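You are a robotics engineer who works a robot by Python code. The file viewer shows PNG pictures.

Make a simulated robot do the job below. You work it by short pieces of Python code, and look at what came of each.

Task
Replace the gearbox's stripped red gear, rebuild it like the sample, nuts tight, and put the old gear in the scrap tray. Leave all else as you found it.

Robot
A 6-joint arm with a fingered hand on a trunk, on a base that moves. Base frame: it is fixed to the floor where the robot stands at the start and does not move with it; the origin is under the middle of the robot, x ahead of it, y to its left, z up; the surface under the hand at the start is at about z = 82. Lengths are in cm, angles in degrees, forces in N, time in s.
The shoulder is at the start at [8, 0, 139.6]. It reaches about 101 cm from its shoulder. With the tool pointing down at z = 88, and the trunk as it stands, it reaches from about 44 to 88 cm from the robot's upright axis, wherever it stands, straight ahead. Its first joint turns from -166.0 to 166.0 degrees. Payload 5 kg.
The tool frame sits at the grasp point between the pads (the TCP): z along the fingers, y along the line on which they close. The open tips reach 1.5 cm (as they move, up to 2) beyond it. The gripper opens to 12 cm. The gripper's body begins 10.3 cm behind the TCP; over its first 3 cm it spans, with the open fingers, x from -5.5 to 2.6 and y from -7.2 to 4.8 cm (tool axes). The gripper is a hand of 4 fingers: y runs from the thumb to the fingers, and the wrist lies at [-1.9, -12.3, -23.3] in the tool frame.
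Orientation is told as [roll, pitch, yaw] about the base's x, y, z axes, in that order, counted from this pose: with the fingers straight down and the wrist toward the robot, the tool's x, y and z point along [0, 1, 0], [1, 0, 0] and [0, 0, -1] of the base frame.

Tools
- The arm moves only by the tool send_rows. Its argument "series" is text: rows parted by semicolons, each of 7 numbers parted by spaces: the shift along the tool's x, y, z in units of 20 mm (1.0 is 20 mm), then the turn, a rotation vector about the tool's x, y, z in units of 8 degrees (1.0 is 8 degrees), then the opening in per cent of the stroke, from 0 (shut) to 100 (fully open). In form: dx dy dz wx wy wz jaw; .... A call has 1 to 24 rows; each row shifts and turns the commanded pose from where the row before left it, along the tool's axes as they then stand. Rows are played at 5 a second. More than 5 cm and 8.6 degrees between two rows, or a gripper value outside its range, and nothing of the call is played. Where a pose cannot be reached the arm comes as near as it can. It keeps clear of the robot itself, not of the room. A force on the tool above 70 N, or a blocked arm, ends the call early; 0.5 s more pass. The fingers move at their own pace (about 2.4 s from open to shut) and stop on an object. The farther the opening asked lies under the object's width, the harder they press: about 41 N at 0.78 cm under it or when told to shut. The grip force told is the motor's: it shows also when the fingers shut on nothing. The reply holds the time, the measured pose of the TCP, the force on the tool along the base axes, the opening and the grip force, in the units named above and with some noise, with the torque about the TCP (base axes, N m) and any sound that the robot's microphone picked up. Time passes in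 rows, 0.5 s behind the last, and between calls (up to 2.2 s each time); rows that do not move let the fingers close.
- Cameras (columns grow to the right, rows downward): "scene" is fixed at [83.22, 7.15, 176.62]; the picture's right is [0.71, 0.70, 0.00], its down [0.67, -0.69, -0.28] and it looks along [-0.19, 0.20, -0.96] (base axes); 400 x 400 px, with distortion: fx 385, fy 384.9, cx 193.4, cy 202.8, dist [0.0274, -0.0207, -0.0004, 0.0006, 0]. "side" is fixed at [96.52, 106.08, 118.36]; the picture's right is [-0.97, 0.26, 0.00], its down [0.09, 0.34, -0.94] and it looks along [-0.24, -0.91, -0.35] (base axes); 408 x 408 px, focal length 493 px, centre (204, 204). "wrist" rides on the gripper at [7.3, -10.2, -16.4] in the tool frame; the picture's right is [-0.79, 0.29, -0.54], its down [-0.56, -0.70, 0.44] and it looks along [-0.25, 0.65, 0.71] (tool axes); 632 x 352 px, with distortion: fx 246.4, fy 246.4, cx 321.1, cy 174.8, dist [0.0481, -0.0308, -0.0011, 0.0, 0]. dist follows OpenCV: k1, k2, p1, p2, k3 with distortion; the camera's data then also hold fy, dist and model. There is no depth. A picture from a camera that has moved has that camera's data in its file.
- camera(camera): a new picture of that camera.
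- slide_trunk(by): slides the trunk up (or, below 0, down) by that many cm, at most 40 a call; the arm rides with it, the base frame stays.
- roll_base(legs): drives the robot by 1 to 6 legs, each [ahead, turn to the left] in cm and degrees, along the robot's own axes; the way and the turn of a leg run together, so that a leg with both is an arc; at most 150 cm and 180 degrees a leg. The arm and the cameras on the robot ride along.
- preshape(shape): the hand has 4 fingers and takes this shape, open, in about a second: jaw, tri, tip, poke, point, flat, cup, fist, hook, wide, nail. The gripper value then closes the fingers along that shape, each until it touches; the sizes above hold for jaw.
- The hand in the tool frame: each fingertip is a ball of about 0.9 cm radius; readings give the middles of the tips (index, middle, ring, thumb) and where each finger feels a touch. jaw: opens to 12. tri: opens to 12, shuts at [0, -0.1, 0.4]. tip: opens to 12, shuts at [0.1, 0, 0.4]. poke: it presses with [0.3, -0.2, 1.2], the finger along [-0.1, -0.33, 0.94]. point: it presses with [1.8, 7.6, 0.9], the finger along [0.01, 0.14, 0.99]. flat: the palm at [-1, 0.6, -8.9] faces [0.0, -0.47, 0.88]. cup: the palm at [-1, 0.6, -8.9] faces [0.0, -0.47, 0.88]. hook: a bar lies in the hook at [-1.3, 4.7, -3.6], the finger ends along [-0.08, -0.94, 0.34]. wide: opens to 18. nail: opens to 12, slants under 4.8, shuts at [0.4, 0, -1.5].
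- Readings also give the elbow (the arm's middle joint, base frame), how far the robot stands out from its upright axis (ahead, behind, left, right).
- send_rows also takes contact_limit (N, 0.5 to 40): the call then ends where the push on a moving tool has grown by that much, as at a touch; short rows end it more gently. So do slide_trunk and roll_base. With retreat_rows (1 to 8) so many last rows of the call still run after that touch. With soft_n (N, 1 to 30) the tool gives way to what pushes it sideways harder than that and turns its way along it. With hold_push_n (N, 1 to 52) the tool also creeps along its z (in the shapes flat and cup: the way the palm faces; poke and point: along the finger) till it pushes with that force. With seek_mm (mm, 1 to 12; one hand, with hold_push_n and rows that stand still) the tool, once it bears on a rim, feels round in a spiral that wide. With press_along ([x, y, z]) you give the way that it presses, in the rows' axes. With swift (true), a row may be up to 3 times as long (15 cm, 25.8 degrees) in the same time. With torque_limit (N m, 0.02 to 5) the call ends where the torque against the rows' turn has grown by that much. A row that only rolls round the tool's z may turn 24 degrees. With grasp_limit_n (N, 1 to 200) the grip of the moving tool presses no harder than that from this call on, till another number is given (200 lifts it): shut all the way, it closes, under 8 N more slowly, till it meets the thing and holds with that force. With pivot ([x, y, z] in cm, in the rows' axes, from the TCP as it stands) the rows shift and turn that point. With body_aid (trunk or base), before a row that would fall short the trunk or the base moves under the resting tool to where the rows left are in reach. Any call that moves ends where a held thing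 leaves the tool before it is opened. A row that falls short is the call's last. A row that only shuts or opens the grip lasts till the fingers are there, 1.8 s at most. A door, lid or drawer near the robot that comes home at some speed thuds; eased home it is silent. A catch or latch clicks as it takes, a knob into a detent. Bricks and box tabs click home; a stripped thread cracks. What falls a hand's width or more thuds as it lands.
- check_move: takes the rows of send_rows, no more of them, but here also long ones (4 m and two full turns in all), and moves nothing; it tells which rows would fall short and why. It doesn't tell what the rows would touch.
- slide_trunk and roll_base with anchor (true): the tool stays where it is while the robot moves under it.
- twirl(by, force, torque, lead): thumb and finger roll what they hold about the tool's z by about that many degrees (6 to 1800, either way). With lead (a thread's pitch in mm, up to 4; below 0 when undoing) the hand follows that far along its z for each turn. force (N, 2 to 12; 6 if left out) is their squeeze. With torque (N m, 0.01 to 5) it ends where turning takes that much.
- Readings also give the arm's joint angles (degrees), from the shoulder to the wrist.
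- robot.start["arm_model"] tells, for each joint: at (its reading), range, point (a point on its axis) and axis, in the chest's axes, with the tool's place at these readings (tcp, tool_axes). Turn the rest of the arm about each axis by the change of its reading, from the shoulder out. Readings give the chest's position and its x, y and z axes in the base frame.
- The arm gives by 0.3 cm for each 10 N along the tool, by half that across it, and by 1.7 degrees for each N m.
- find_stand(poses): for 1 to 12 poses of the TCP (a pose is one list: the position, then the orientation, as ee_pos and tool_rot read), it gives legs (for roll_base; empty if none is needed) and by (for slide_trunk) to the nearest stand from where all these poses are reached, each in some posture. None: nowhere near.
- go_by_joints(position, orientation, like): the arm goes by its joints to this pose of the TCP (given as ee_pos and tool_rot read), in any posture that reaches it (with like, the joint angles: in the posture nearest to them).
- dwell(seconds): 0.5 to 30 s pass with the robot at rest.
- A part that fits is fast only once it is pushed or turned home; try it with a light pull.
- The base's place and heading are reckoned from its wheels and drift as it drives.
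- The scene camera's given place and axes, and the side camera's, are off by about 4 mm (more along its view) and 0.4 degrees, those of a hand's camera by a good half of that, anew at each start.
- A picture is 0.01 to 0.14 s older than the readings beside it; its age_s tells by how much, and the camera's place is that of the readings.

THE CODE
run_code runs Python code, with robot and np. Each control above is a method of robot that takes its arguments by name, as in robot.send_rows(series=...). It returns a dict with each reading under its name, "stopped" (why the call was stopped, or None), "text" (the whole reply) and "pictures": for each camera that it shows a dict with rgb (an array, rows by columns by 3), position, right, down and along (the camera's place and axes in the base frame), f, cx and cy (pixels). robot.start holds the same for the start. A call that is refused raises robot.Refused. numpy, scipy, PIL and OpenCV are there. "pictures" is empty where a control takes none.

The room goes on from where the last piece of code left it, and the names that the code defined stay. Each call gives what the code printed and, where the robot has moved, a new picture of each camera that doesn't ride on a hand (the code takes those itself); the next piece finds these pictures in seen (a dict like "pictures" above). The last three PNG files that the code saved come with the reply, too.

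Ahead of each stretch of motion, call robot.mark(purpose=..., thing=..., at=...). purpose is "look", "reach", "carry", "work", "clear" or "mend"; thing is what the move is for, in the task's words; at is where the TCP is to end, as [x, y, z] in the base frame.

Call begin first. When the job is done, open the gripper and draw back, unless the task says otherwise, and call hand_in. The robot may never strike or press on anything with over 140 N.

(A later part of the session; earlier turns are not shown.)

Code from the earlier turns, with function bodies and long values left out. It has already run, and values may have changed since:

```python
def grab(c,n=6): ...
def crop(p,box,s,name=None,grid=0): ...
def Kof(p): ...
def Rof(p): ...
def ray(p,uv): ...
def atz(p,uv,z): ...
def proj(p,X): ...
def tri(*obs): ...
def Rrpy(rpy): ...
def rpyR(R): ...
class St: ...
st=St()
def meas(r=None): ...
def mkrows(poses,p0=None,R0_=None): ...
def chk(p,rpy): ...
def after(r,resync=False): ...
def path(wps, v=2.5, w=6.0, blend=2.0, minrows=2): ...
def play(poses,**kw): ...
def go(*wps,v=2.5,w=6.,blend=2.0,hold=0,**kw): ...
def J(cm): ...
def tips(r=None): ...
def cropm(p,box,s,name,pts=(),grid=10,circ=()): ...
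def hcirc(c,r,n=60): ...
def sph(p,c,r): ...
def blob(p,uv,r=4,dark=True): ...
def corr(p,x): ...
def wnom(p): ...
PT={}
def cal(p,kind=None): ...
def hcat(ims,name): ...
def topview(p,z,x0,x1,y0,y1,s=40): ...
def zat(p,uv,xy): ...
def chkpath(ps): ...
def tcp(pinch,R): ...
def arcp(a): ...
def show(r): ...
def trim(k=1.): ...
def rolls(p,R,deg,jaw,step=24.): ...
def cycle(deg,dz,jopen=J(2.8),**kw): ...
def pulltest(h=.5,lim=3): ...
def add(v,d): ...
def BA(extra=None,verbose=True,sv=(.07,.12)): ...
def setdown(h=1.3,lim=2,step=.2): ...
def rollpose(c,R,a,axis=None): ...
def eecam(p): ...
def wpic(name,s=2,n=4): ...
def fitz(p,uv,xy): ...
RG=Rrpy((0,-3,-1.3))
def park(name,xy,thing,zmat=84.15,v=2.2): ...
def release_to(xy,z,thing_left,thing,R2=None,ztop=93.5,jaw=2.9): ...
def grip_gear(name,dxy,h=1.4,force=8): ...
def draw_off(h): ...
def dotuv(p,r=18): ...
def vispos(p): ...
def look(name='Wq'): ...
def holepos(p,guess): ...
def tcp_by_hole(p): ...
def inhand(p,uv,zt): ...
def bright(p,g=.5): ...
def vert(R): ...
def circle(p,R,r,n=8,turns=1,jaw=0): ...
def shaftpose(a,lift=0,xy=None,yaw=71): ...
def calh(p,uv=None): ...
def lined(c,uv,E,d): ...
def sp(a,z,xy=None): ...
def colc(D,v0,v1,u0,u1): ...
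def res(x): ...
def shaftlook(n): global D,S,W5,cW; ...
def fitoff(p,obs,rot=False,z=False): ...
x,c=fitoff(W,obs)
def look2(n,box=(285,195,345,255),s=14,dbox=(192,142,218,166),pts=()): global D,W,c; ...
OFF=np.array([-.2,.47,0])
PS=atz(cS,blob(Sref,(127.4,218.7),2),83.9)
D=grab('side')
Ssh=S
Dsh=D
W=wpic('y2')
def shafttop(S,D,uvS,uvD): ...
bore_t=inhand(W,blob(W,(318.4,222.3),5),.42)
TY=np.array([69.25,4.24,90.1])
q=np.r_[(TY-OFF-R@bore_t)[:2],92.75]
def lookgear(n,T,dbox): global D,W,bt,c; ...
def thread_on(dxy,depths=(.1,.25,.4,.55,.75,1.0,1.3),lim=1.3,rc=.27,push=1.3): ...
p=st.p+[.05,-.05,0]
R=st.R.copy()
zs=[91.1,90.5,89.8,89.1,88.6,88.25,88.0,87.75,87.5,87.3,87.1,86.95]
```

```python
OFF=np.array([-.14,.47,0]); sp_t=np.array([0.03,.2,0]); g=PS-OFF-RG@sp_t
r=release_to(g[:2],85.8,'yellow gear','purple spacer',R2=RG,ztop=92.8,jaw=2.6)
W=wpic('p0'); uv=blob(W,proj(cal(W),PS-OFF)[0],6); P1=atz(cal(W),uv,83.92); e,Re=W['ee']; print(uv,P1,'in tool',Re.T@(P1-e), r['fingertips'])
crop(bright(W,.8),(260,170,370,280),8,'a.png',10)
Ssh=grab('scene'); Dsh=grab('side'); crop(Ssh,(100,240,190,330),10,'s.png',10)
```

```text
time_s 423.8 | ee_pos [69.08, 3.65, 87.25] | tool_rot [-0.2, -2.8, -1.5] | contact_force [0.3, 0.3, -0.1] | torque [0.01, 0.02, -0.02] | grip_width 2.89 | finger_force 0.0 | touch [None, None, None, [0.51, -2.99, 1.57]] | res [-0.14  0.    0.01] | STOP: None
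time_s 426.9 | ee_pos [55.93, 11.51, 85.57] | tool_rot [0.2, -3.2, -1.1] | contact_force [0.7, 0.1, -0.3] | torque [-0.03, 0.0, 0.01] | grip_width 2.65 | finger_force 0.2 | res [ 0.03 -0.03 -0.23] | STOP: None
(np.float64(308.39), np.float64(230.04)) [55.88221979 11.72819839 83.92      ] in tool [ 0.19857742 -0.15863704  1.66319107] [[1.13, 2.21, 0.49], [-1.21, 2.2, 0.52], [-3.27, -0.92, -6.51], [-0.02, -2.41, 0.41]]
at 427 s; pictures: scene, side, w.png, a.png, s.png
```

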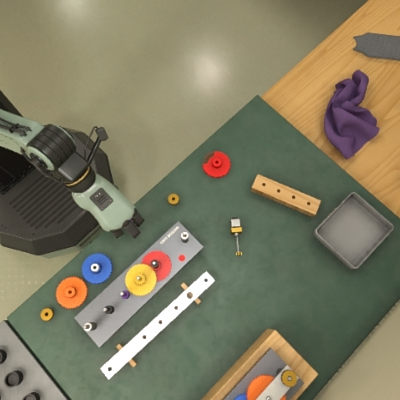

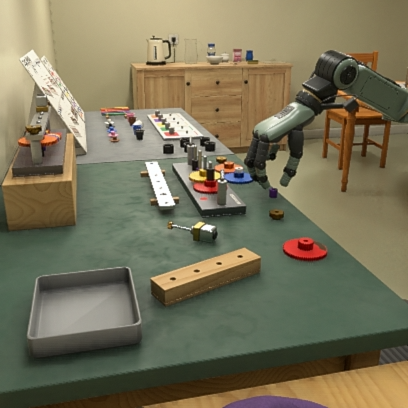

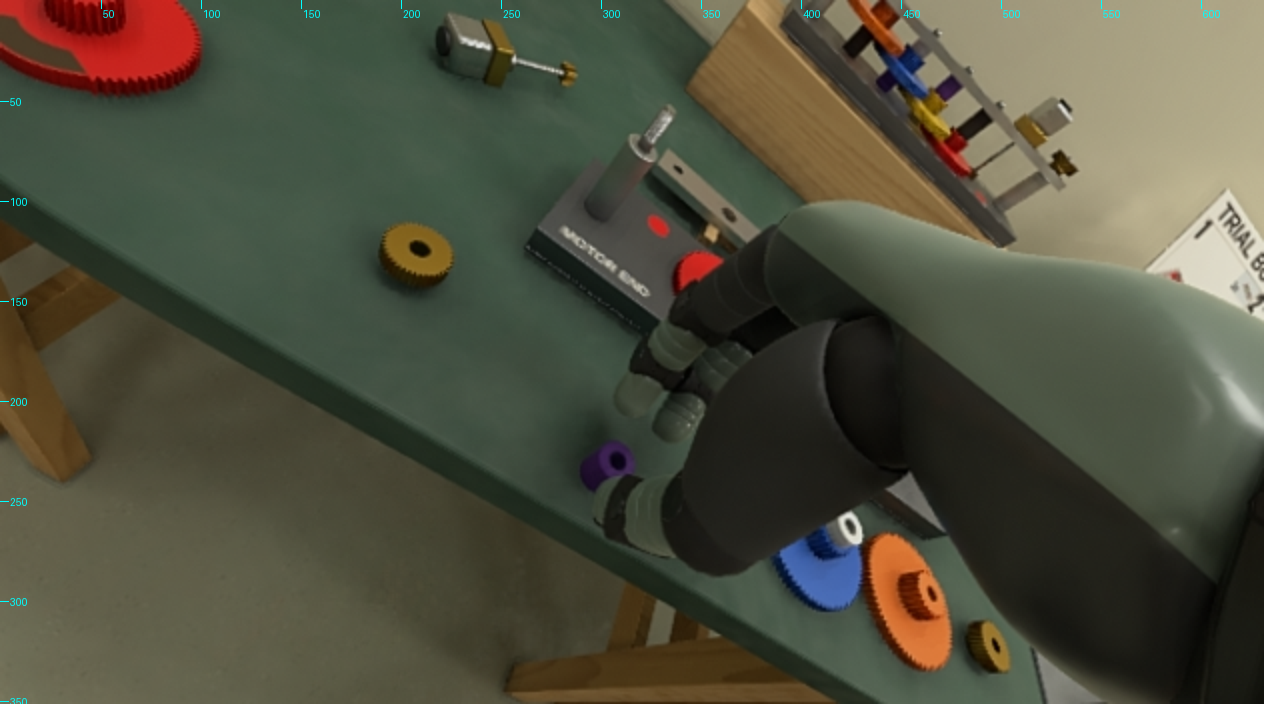

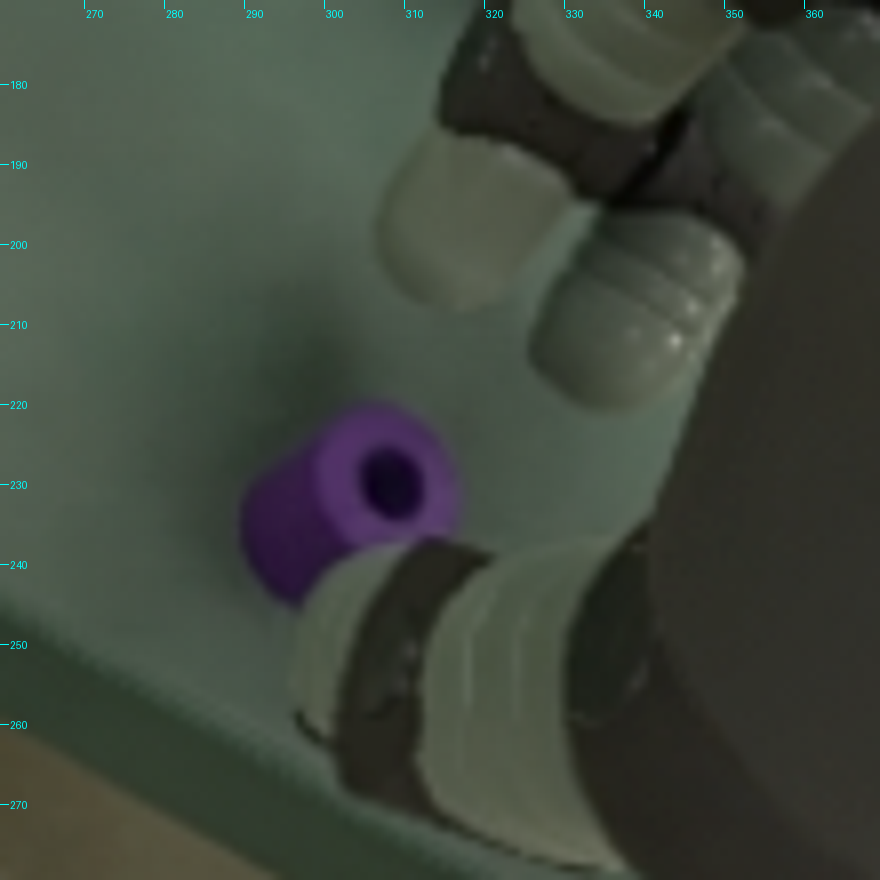

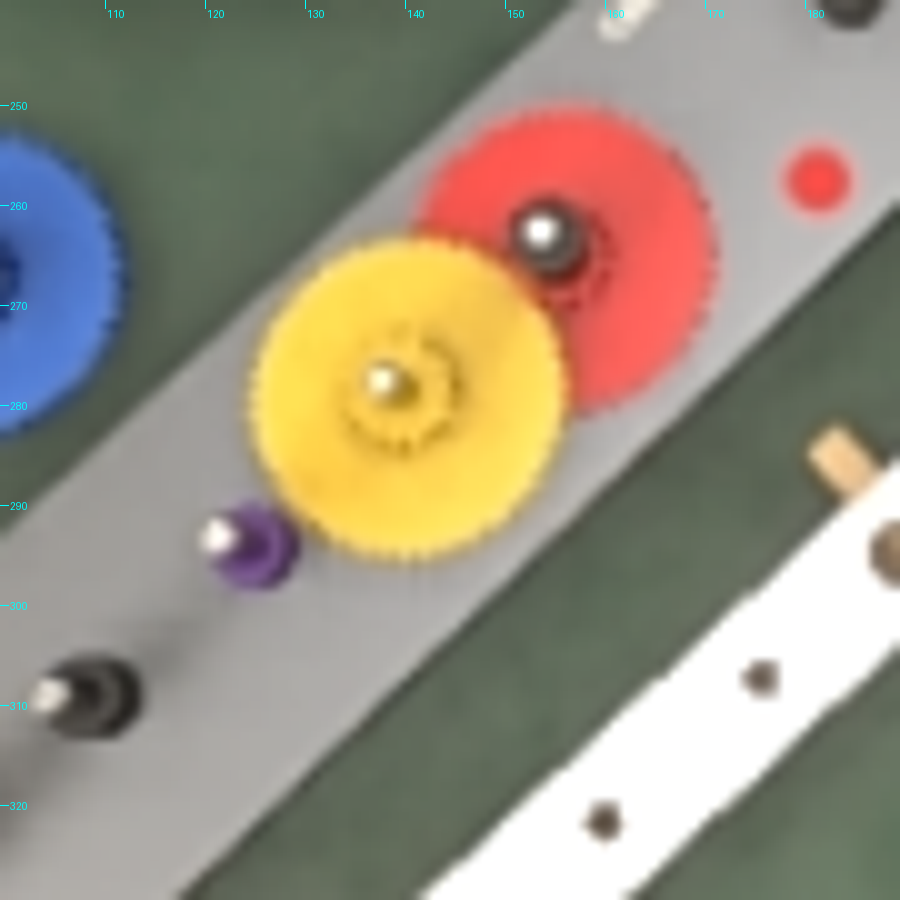

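```python
p=st.p+[-.22,.17,0]; R=RG
r=play([(p-[0,0,z],R,J(2.2)) for z in (.3,.7,1.1,1.4,1.58)],contact_limit=2)
p=st.p.copy(); r=play([(p,R,0)]*3,grasp_limit_n=7); print(r['fingertips'])
W=wpic('p1'); crop(bright(W,.8),(280,180,360,260),10,'a.png',10)
zt=meas()[0][2]-83.92; print(zt)
TY=shafttop(Ssh,Dsh,(137.6,277.4),(204.5,155.7))
```

```text
time_s 428.3 | ee_pos [55.62, 11.73, 84.19] | tool_rot [0.2, -3.2, -1.1] | contact_force [0.3, 0.5, -0.2] | torque [0.01, 0.02, 0.0] | grip_width 2.06 | finger_force 0.2 | res [-0.06  0.02 -0.03] | STOP: None
time_s 430.0 | ee_pos [55.62, 11.73, 84.19] | tool_rot [0.2, -3.2, -1.1] | contact_force [0.7, 0.3, 0.1] | mean force [-0.02, 0.03, 0.18] | torque [0.02, -0.01, 0.01] | grip_width 0.97 | finger_force 7.0 | touch [[0.63, 0.84, 0.37], [-0.57, 0.94, 0.54], None, [-0.21, -0.45, 0.34]] | res [-0.06  0.02 -0.03] | STOP: None
[[1.04, 1.38, 0.37], [-1.13, 1.28, 0.51], [-3.27, -0.7, -7.37], [-0.05, -1.31, 0.35]]
0.269999999999996
scene (np.float64(137.57), np.float64(277.49)) [69.28  4.24 90.1 ] side pred [[204.3 155.6]] side seen (np.float64(204.41), np.float64(155.63))
at 430 s; pictures: scene, side, w.png, a.png
```

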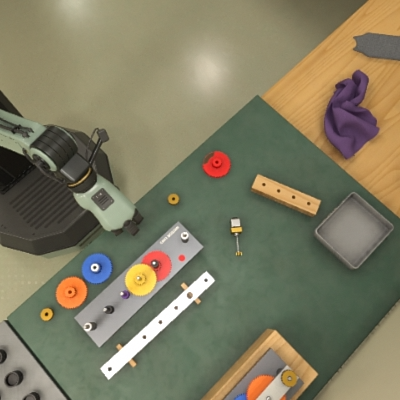

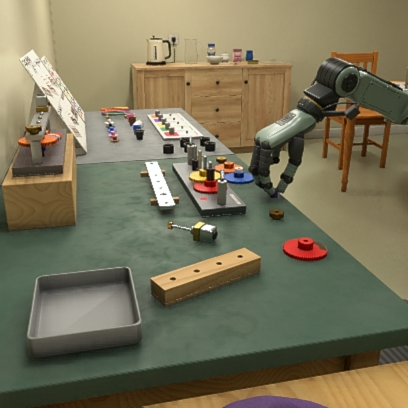

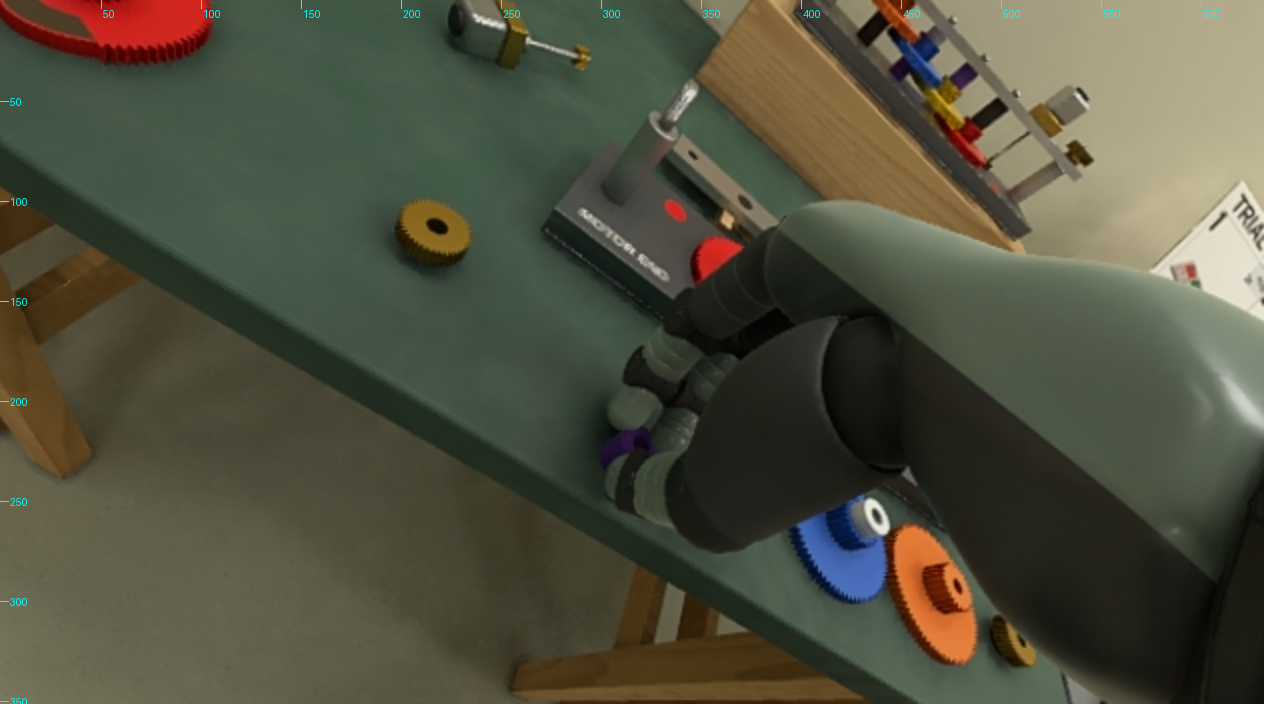

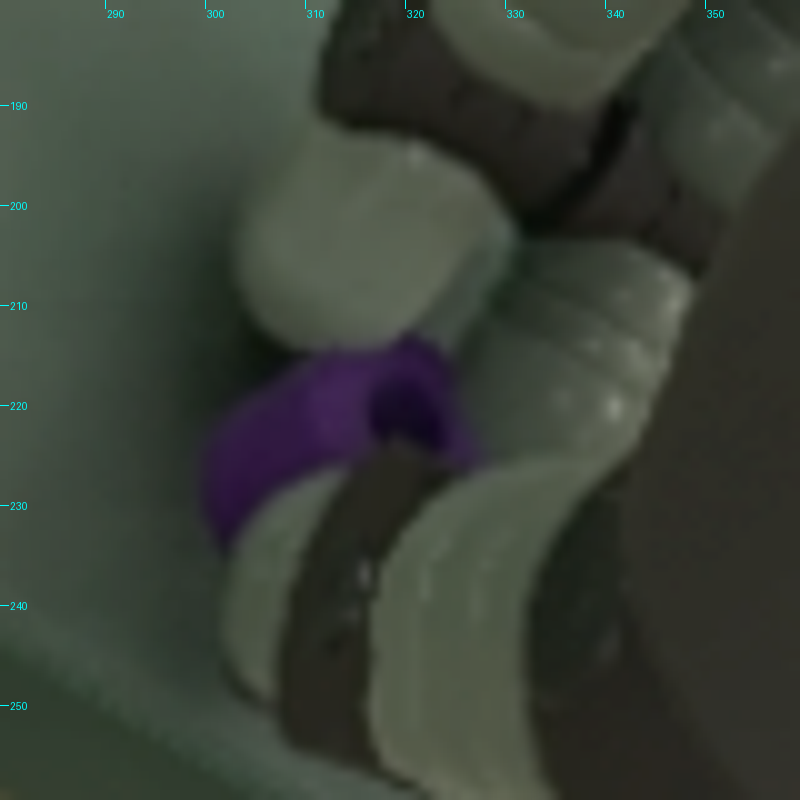

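```python
bore_t=inhand(W,(320.2,221.7),.2); print(bore_t)
R=RG; p=st.p.copy(); q=np.r_[(TY-OFF-R@bore_t)[:2],92.5]
robot.mark(purpose='carry',thing='purple spacer',at=[float(q[0]),float(q[1]),88.8])
r=go((p+[0,0,1.2],R,0),((p[0]+3,p[1]-2.5,92.6),R,0),((q[0]-1,q[1]+.3,93.5),R,0),(q,R,0),v=1.9,blend=1.4)
W=wpic('p2'); D=grab('side'); x,c=fitoff(W,[(PT['dot'],dotuv(W)[0])]); x=x[:3]; e,Re=W['ee']; B=e+x+Re@bore_t
print(B,(TY-B).round(2),proj(cal(D),B-[0,0,1.5]))
cropm(c|{'rgb':bright(W,.7)['rgb']},(270,200,340,260),13,'a.png',pts=[np.r_[TY[:2],z] for z in (86.8,88,89,90.1,B[2]-1.8,B[2])],grid=5); crop(D,(192,138,218,164),34,'d.png',5)
```

```text
[0.0712401  0.24510129 0.2       ]
time_s 433.1 | ee_pos [69.16, 3.81, 92.59] | tool_rot [0.2, -2.8, -1.6] | contact_force [0.0, -0.4, 0.0] | torque [0.02, 0.03, 0.02] | grip_width 0.94 | finger_force 6.8 | touch [[0.83, 0.99, 0.44], [-0.51, 0.95, 0.46], None, [-0.1, -0.47, 0.41]] | res [0.   0.11 0.09] | STOP: None
off [-0.24  0.46 -0.    0.  ] res [-0. -0. -0.  0.]
[69.17787275  4.25408963 92.37325253] [ 0.1  -0.02 -2.27] [[204.75932911 152.14598663]]
at 433 s; pictures: scene, side, w.png, a.png, d.png
```

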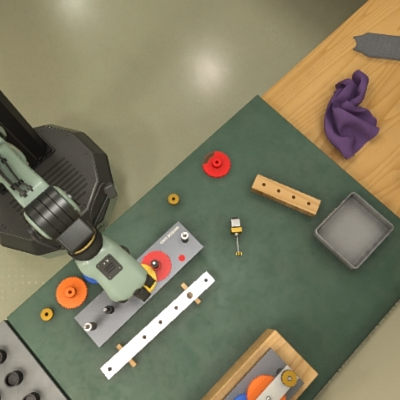

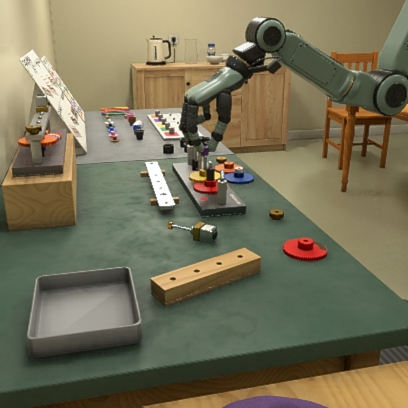

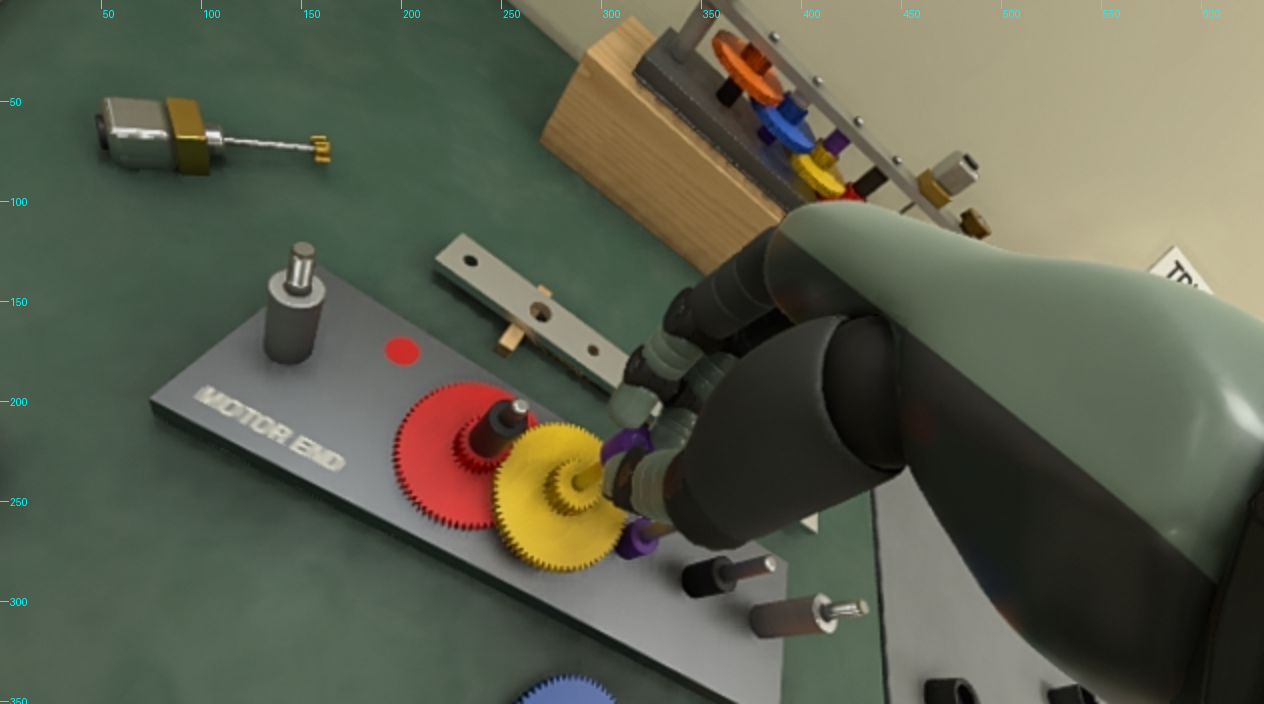

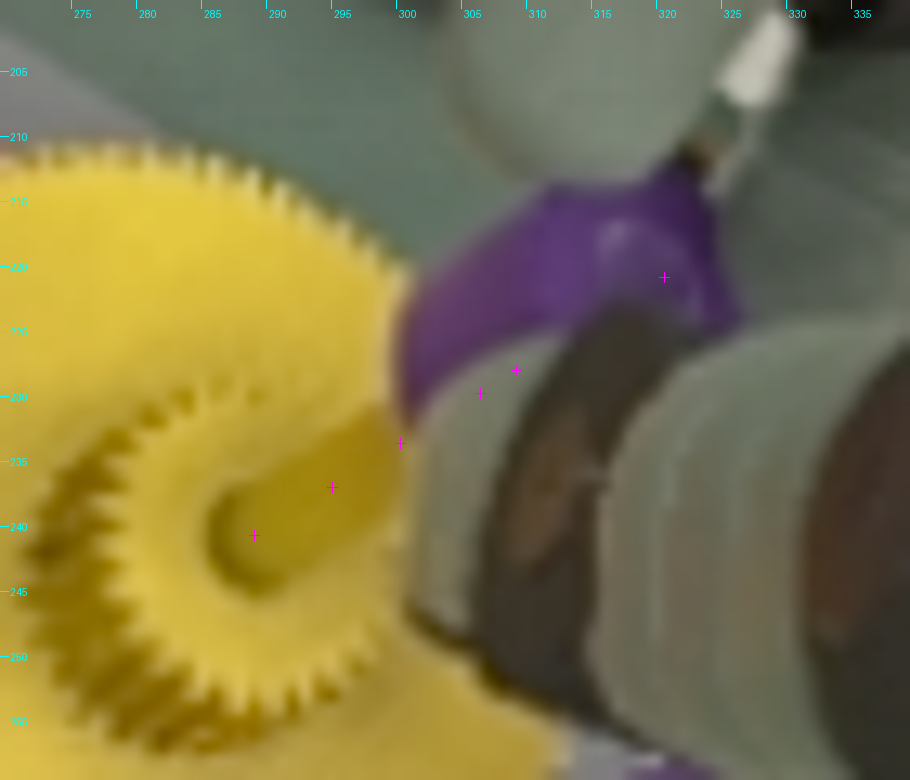

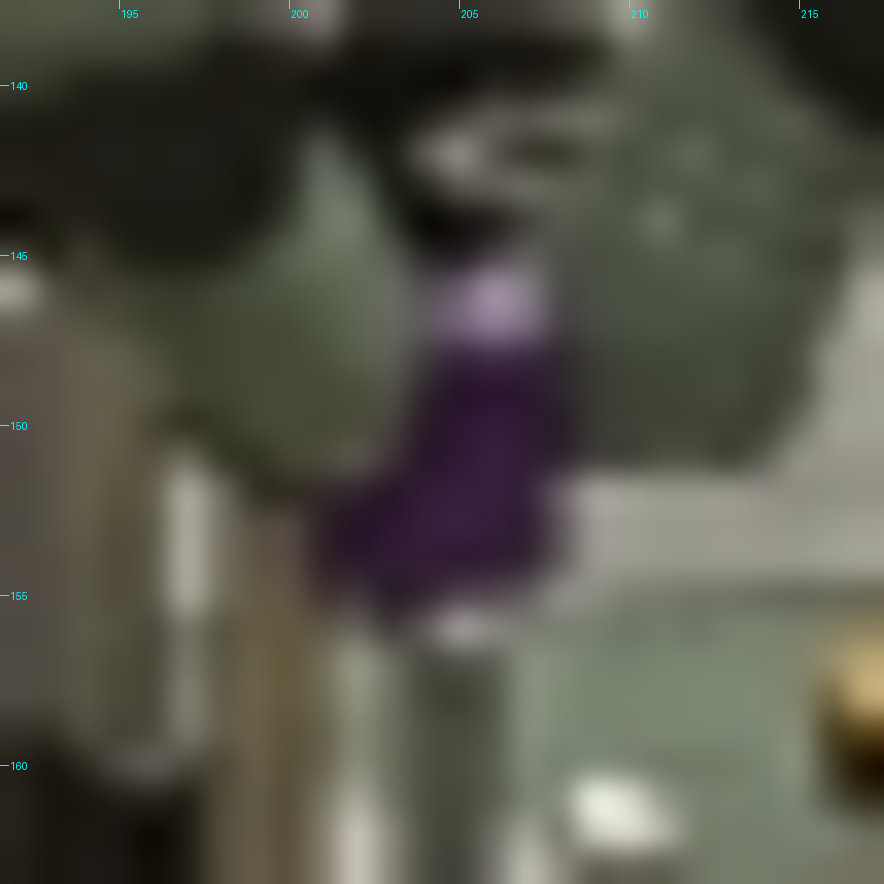

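```python
r=thread_on((-.08,.04),depths=(.1,.25,.4,.55,.75,1.0,1.3))
W=wpic('p3'); D=grab('side'); crop(bright(W,.7),(270,200,340,260),13,'a.png',5); crop(D,(192,138,218,168),30,'d.png',5)
```

```text
time_s 434.8 | ee_pos [68.93, 3.79, 91.17] | tool_rot [0.2, -2.8, -1.6] | contact_force [0.2, -0.1, 0.4] | torque [-0.02, 0.0, -0.01] | grip_width 0.94 | finger_force 6.9 | touch [[0.81, 0.86, 0.41], [-0.43, 0.93, 0.39], None, [-0.05, -0.55, 0.41]] | res [-0.15  0.05 -0.03] | STOP: None
at 435 s; pictures: scene, side, w.png, a.png, d.png
```

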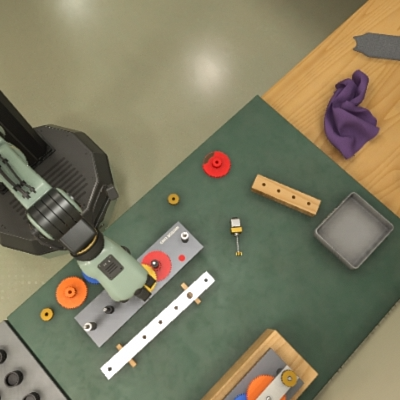

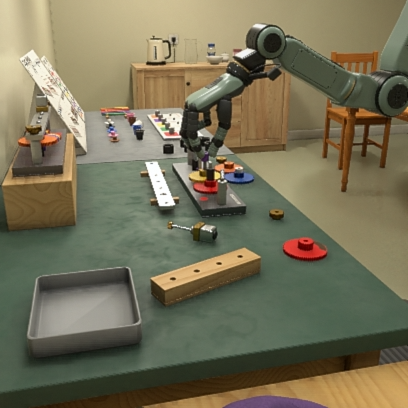

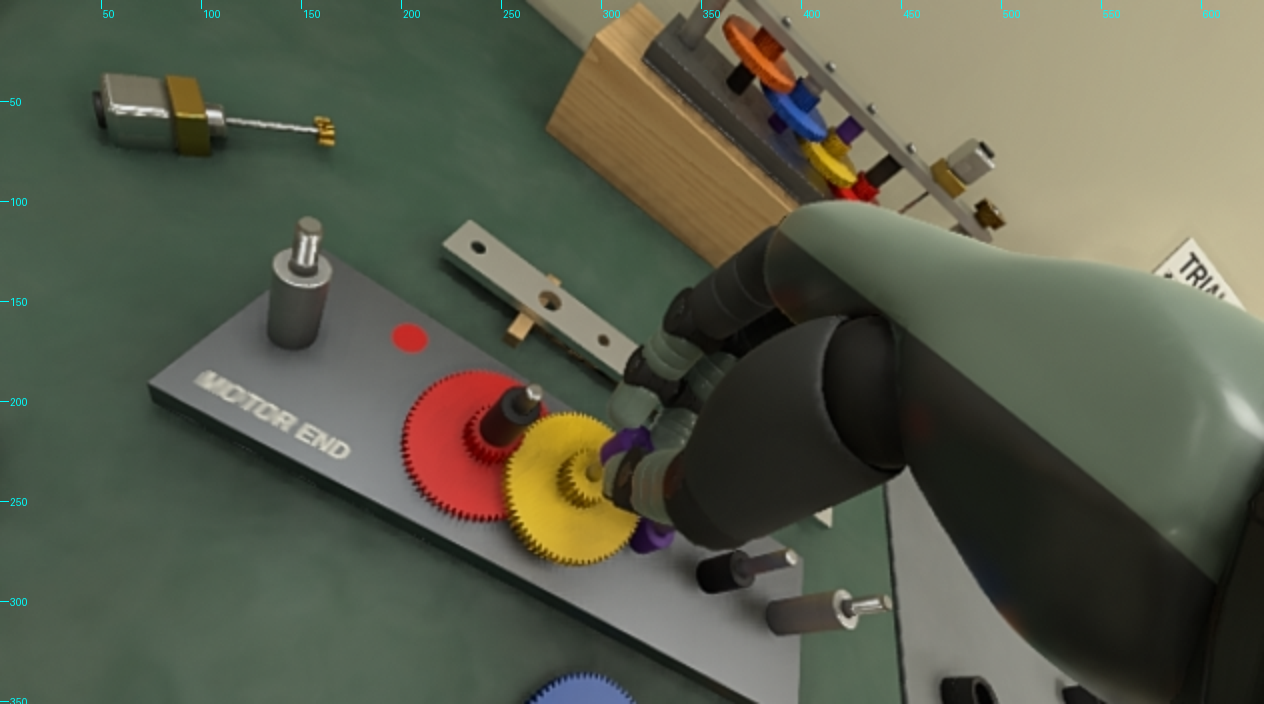

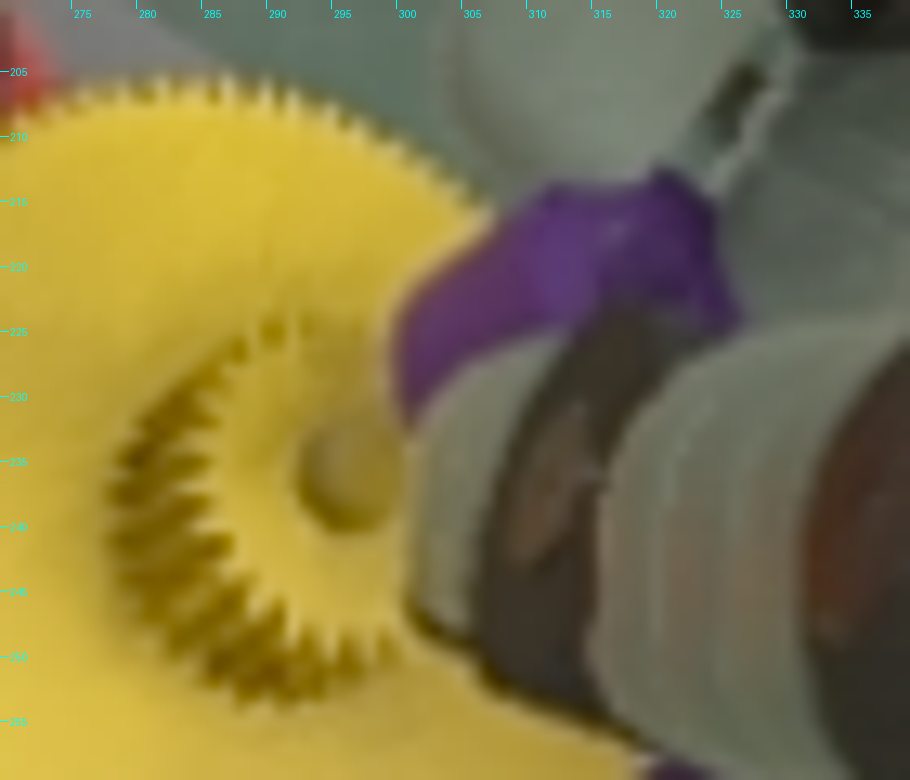

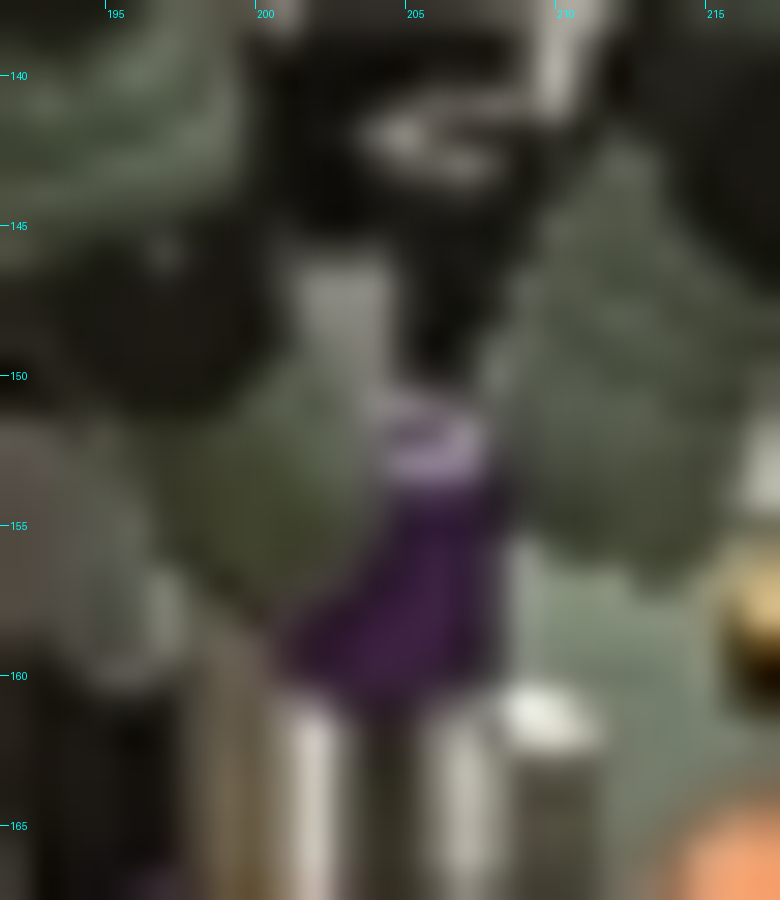

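```python
p=st.p+[.05,0,0]; R=st.R.copy()
r=play([(np.r_[p[:2],z],R,0) for z in (90.8,90.2,89.6,89.2,88.95,88.75,88.6)],contact_limit=2)
cS=cal(Ssh); BGs=atz(cS,blob(Ssh,(94.4,267),2),84.85); print('blue/grey bore',BGs)
W=wpic('p4'); crop(bright(W,.7),(270,180,370,260),10,'a.png',5)
im=topview(cal(Ssh)|{'rgb':Ssh['rgb']},82.75,55,64,-6,3,80); im.save('s.png')
```

```text
time_s 436.7 | ee_pos [69.04, 3.72, 89.05] | tool_rot [0.1, -2.9, -1.5] | contact_force [0.3, 0.0, 0.5] | torque [-0.01, -0.03, 0.01] | grip_width 0.88 | finger_force 7.3 | touch [[0.8, 0.91, 0.37], [-0.49, 0.82, 0.32], None, [-0.09, -0.53, 0.44]] | res [0. 0. 0.] | STOP: stopped in row 7: the force on the tool changed by as much as was asked; the commanded pose now lies on the row's line, as far along as the tool got
blue/grey bore [59.34656248 -1.47881229 84.85      ]
at 437 s; pictures: scene, side, w.png, a.png, s.png
```

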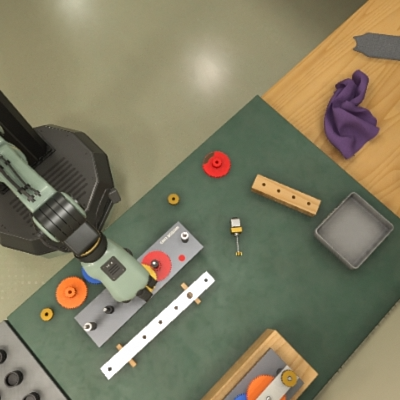

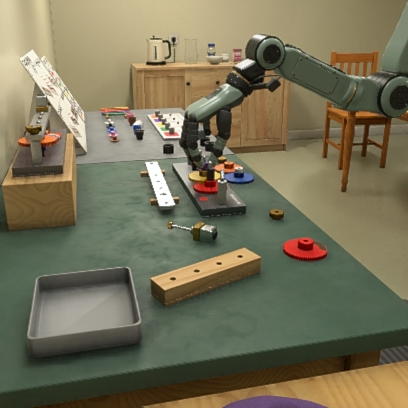

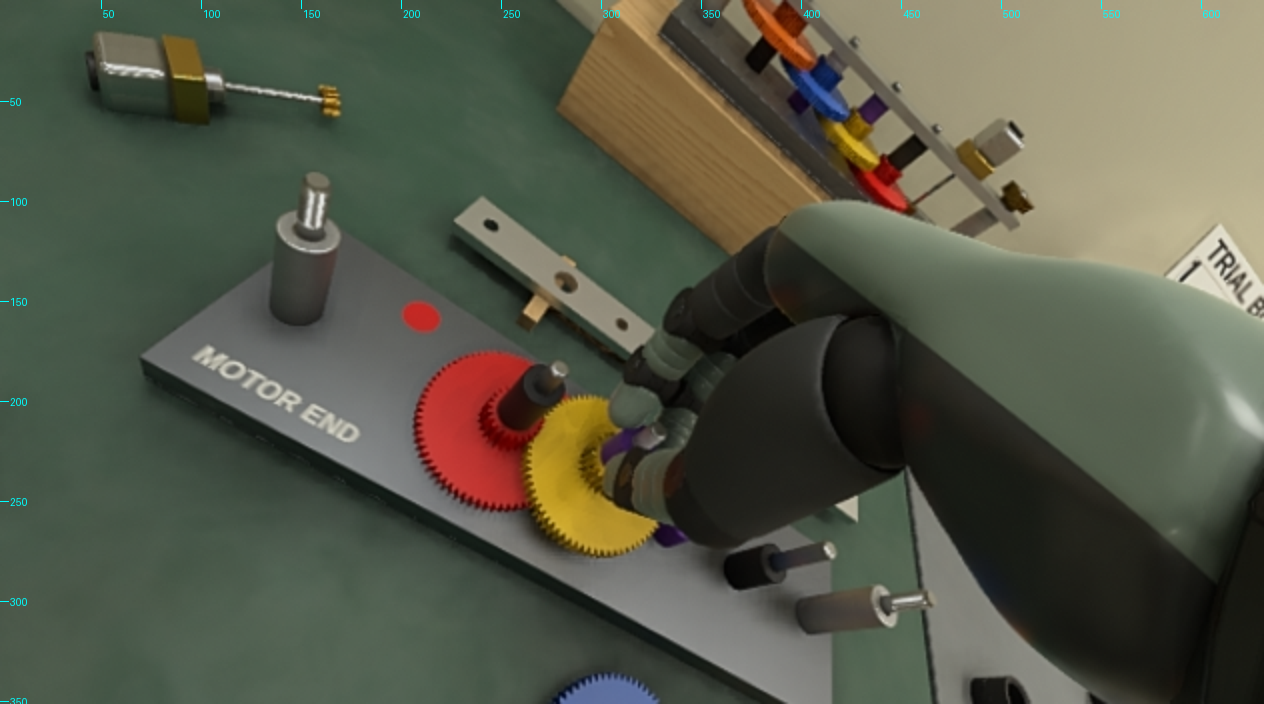

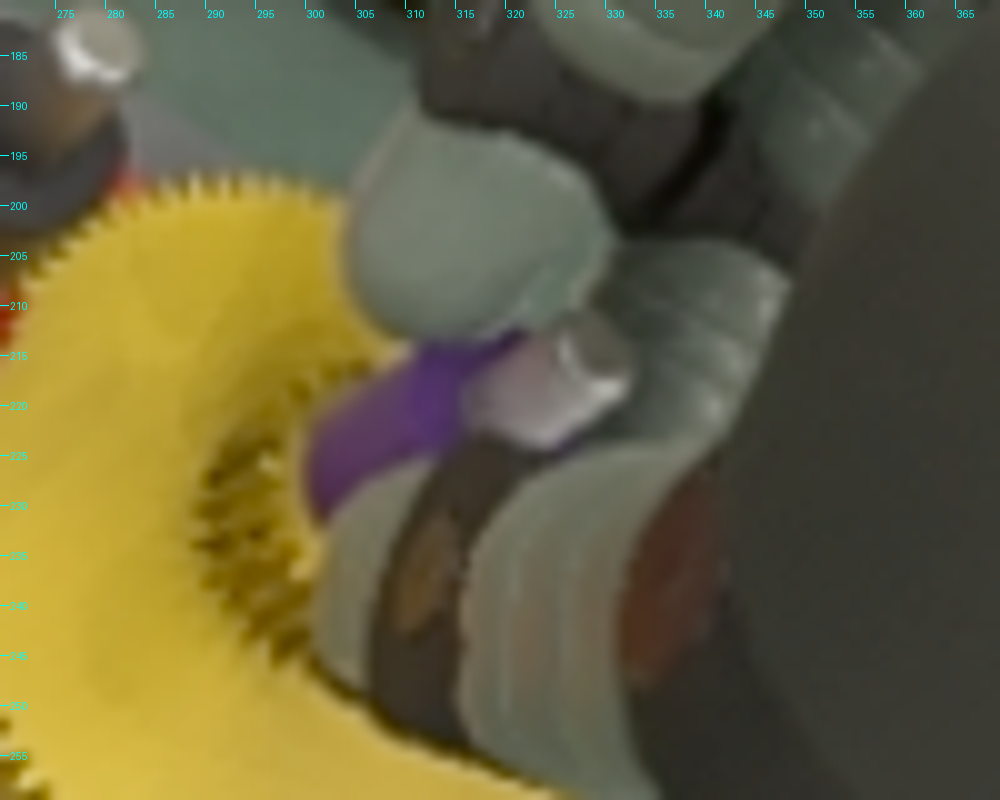

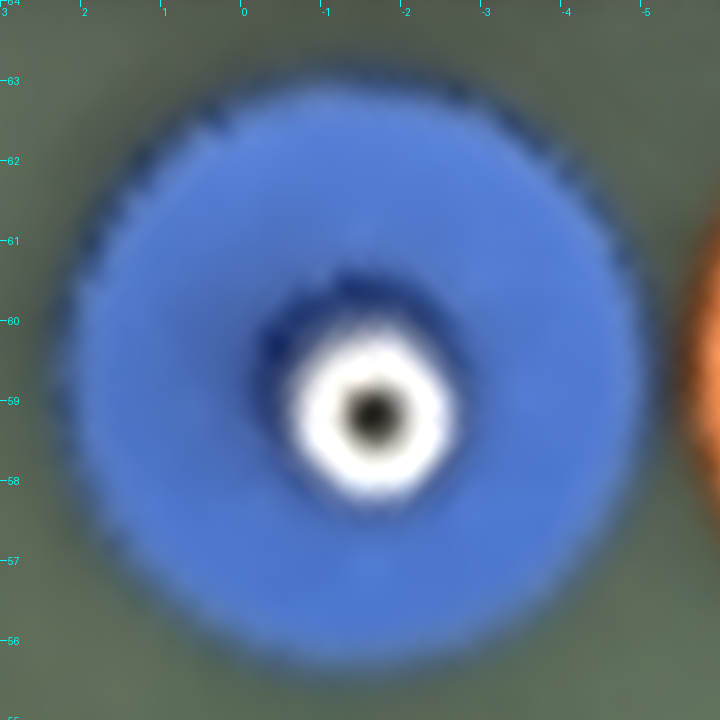

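```python
OFF=np.array([-.16,.45,0]); g=BGs-OFF-RG@np.array([.1,.15,0])
r=release_to(g[:2],86.3,'purple spacer','blue gear',R2=RG,ztop=92.6,jaw=3.0)
W=wpic('b0'); uv=blob(W,proj(cal(W),BGs-OFF)[0],5); P1=atz(cal(W),uv,84.85); e,Re=W['ee']; print(uv,P1,'in tool',Re.T@(P1-e))
crop(bright(W,.8),(260,170,370,280),8,'a.png',10)
Ssh=grab('scene'); Dsh=grab('side'); crop(Ssh,(100,240,190,330),10,'s.png',10)
TB=shafttop(Ssh,Dsh,(121.2,293.1),(199.3,150))
```

```text
time_s 438.4 | ee_pos [69.06, 3.72, 89.02] | tool_rot [0.2, -2.9, -1.5] | contact_force [-0.2, 0.7, -0.2] | torque [0.06, 0.0, 0.0] | grip_width 2.84 | finger_force 0.0 | res [0.02 0.   0.  ] | STOP: None
time_s 440.9 | ee_pos [59.32, -2.22, 86.27] | tool_rot [0.2, -3.2, -1.0] | contact_force [-0.4, 0.2, 0.7] | torque [0.0, 0.01, -0.02] | grip_width 2.95 | finger_force 0.1 | res [-0.03 -0.19 -0.03] | STOP: None
(np.float64(311.12), np.float64(226.63)) [59.50499954 -2.06889648 84.85      ] in tool [0.16244489 0.1357888  1.44621305]
scene (np.float64(121.34), np.float64(293.1)) [69.22 -0.56 90.1 ] side pred [[199.2 150.2]] side seen (np.float64(199.39), np.float64(150.0))
at 441 s; pictures: scene, side, w.png, a.png, s.png
```

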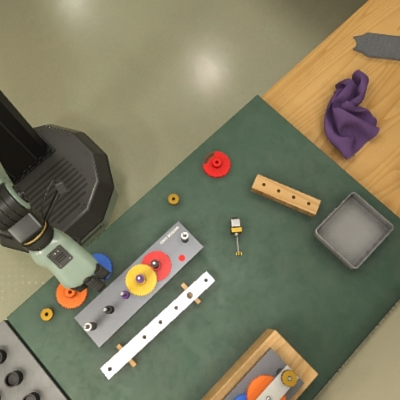

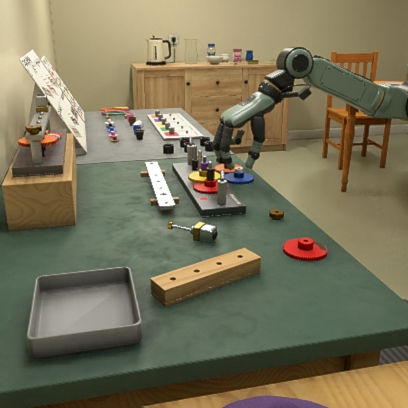

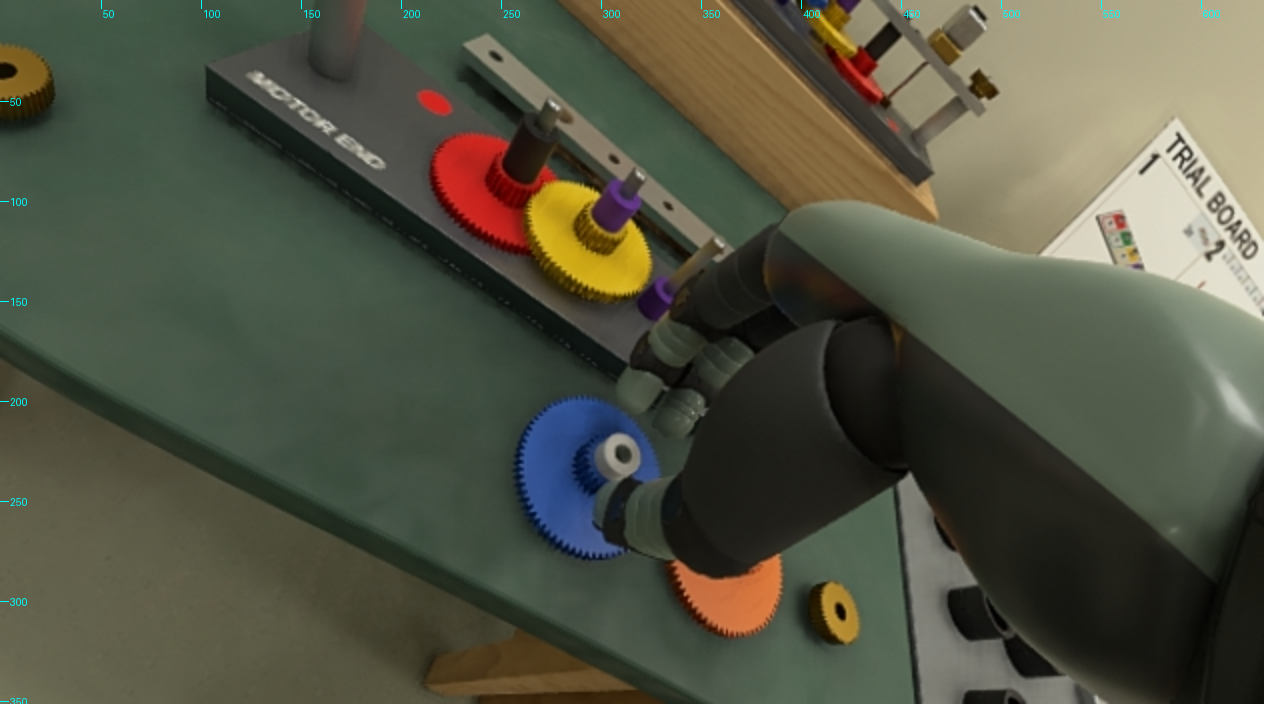

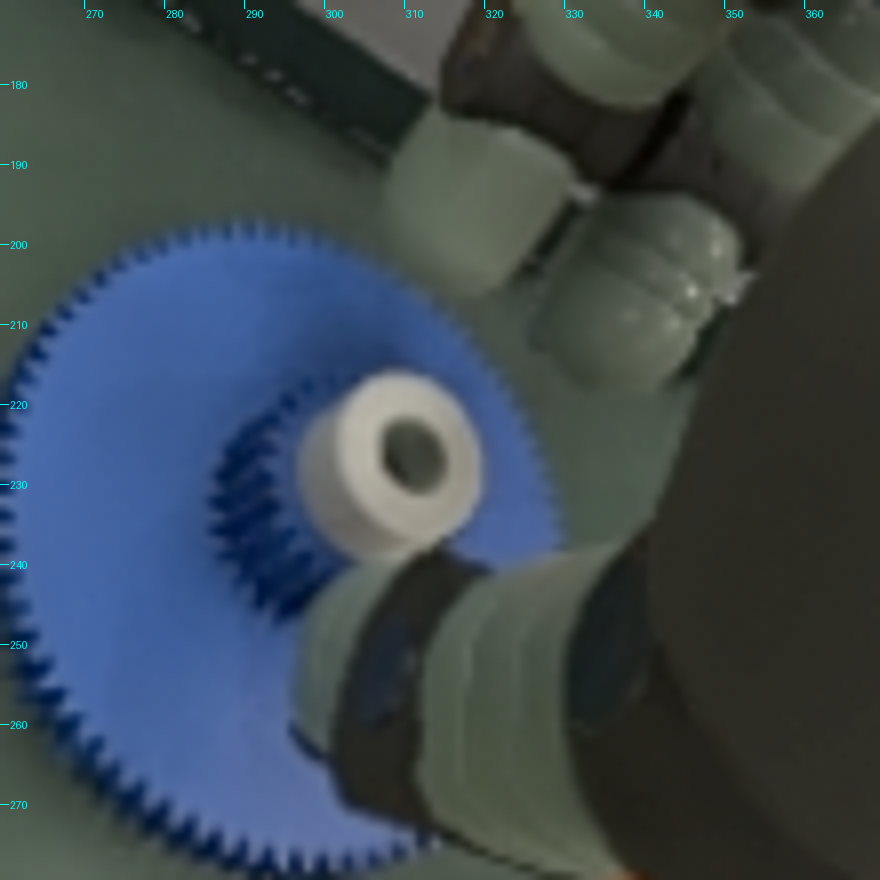

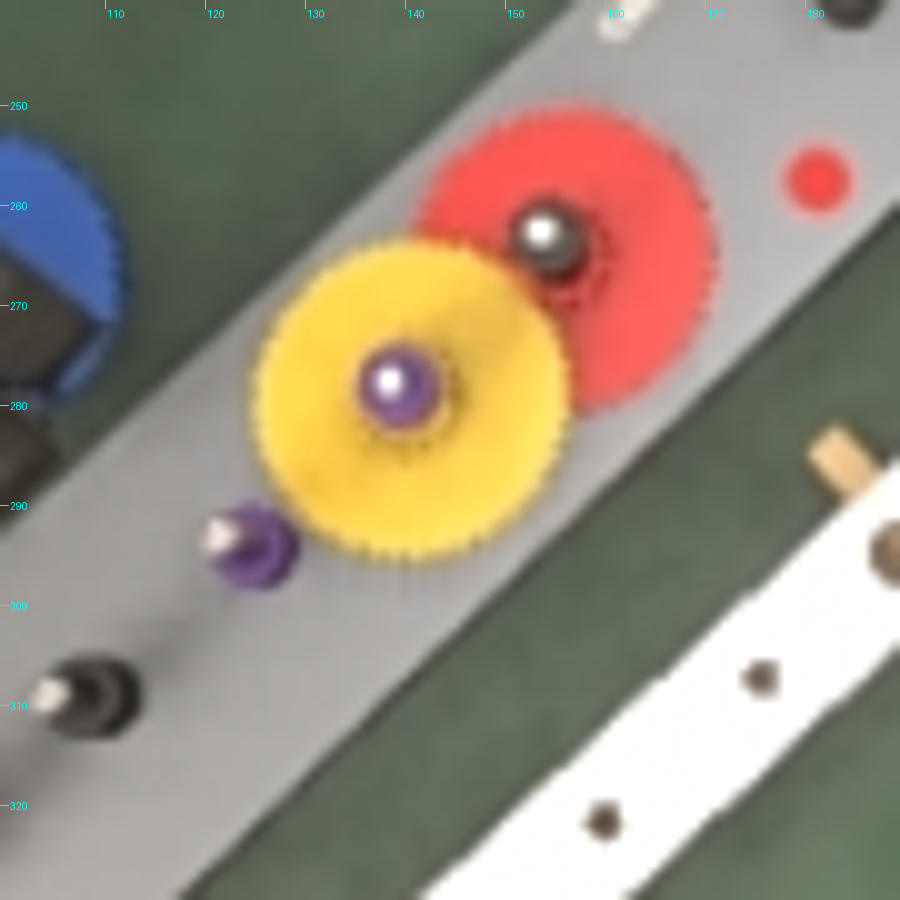

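```python
p=st.p+[0,.05,0]; R=RG
r=play([(p-[0,0,z],R,J(3.0) if z<1 else J(2.7)) for z in (.35,.8,1.25,1.55,1.75,1.9,2.0)],contact_limit=2)
if r['stopped']: st.p=np.r_[p[:2],st.p[2]+.03]; st.R=R
p=st.p.copy(); r=play([(p,R,0)]*3,grasp_limit_n=8); print(r['fingertips'])
W=wpic('b1'); crop(bright(W,.8),(260,170,370,280),8,'a.png',10)
```

```text
time_s 442.5 | ee_pos [59.45, -1.96, 84.42] | tool_rot [0.2, -3.2, -1.0] | contact_force [-0.4, -0.2, 1.8] | torque [0.0, 0.08, -0.02] | grip_width 2.54 | finger_force 0.0 | touch [None, None, None, [0.55, -2.76, 1.54]] | res [0.1  0.02 0.12] | STOP: None
time_s 443.8 | ee_pos [59.44, -1.95, 84.37] | tool_rot [0.2, -3.2, -1.0] | contact_force [-1.0, 0.2, 0.9] | mean force [0.14, -0.06, 1.64] | torque [0.02, 0.06, 0.0] | grip_width 1.37 | finger_force 6.3 | touch [[0.83, 1.1, 0.5], [-0.69, 0.95, 0.49], None, [0.05, -1.26, 0.7]] | res [0.09 0.03 0.07] | STOP: None
[[1.16, 1.59, 0.49], [-1.06, 1.49, 0.55], [-3.3, -0.77, -7.07], [-0.04, -1.81, 0.39]]
at 444 s; pictures: scene, side, w.png, a.png
```

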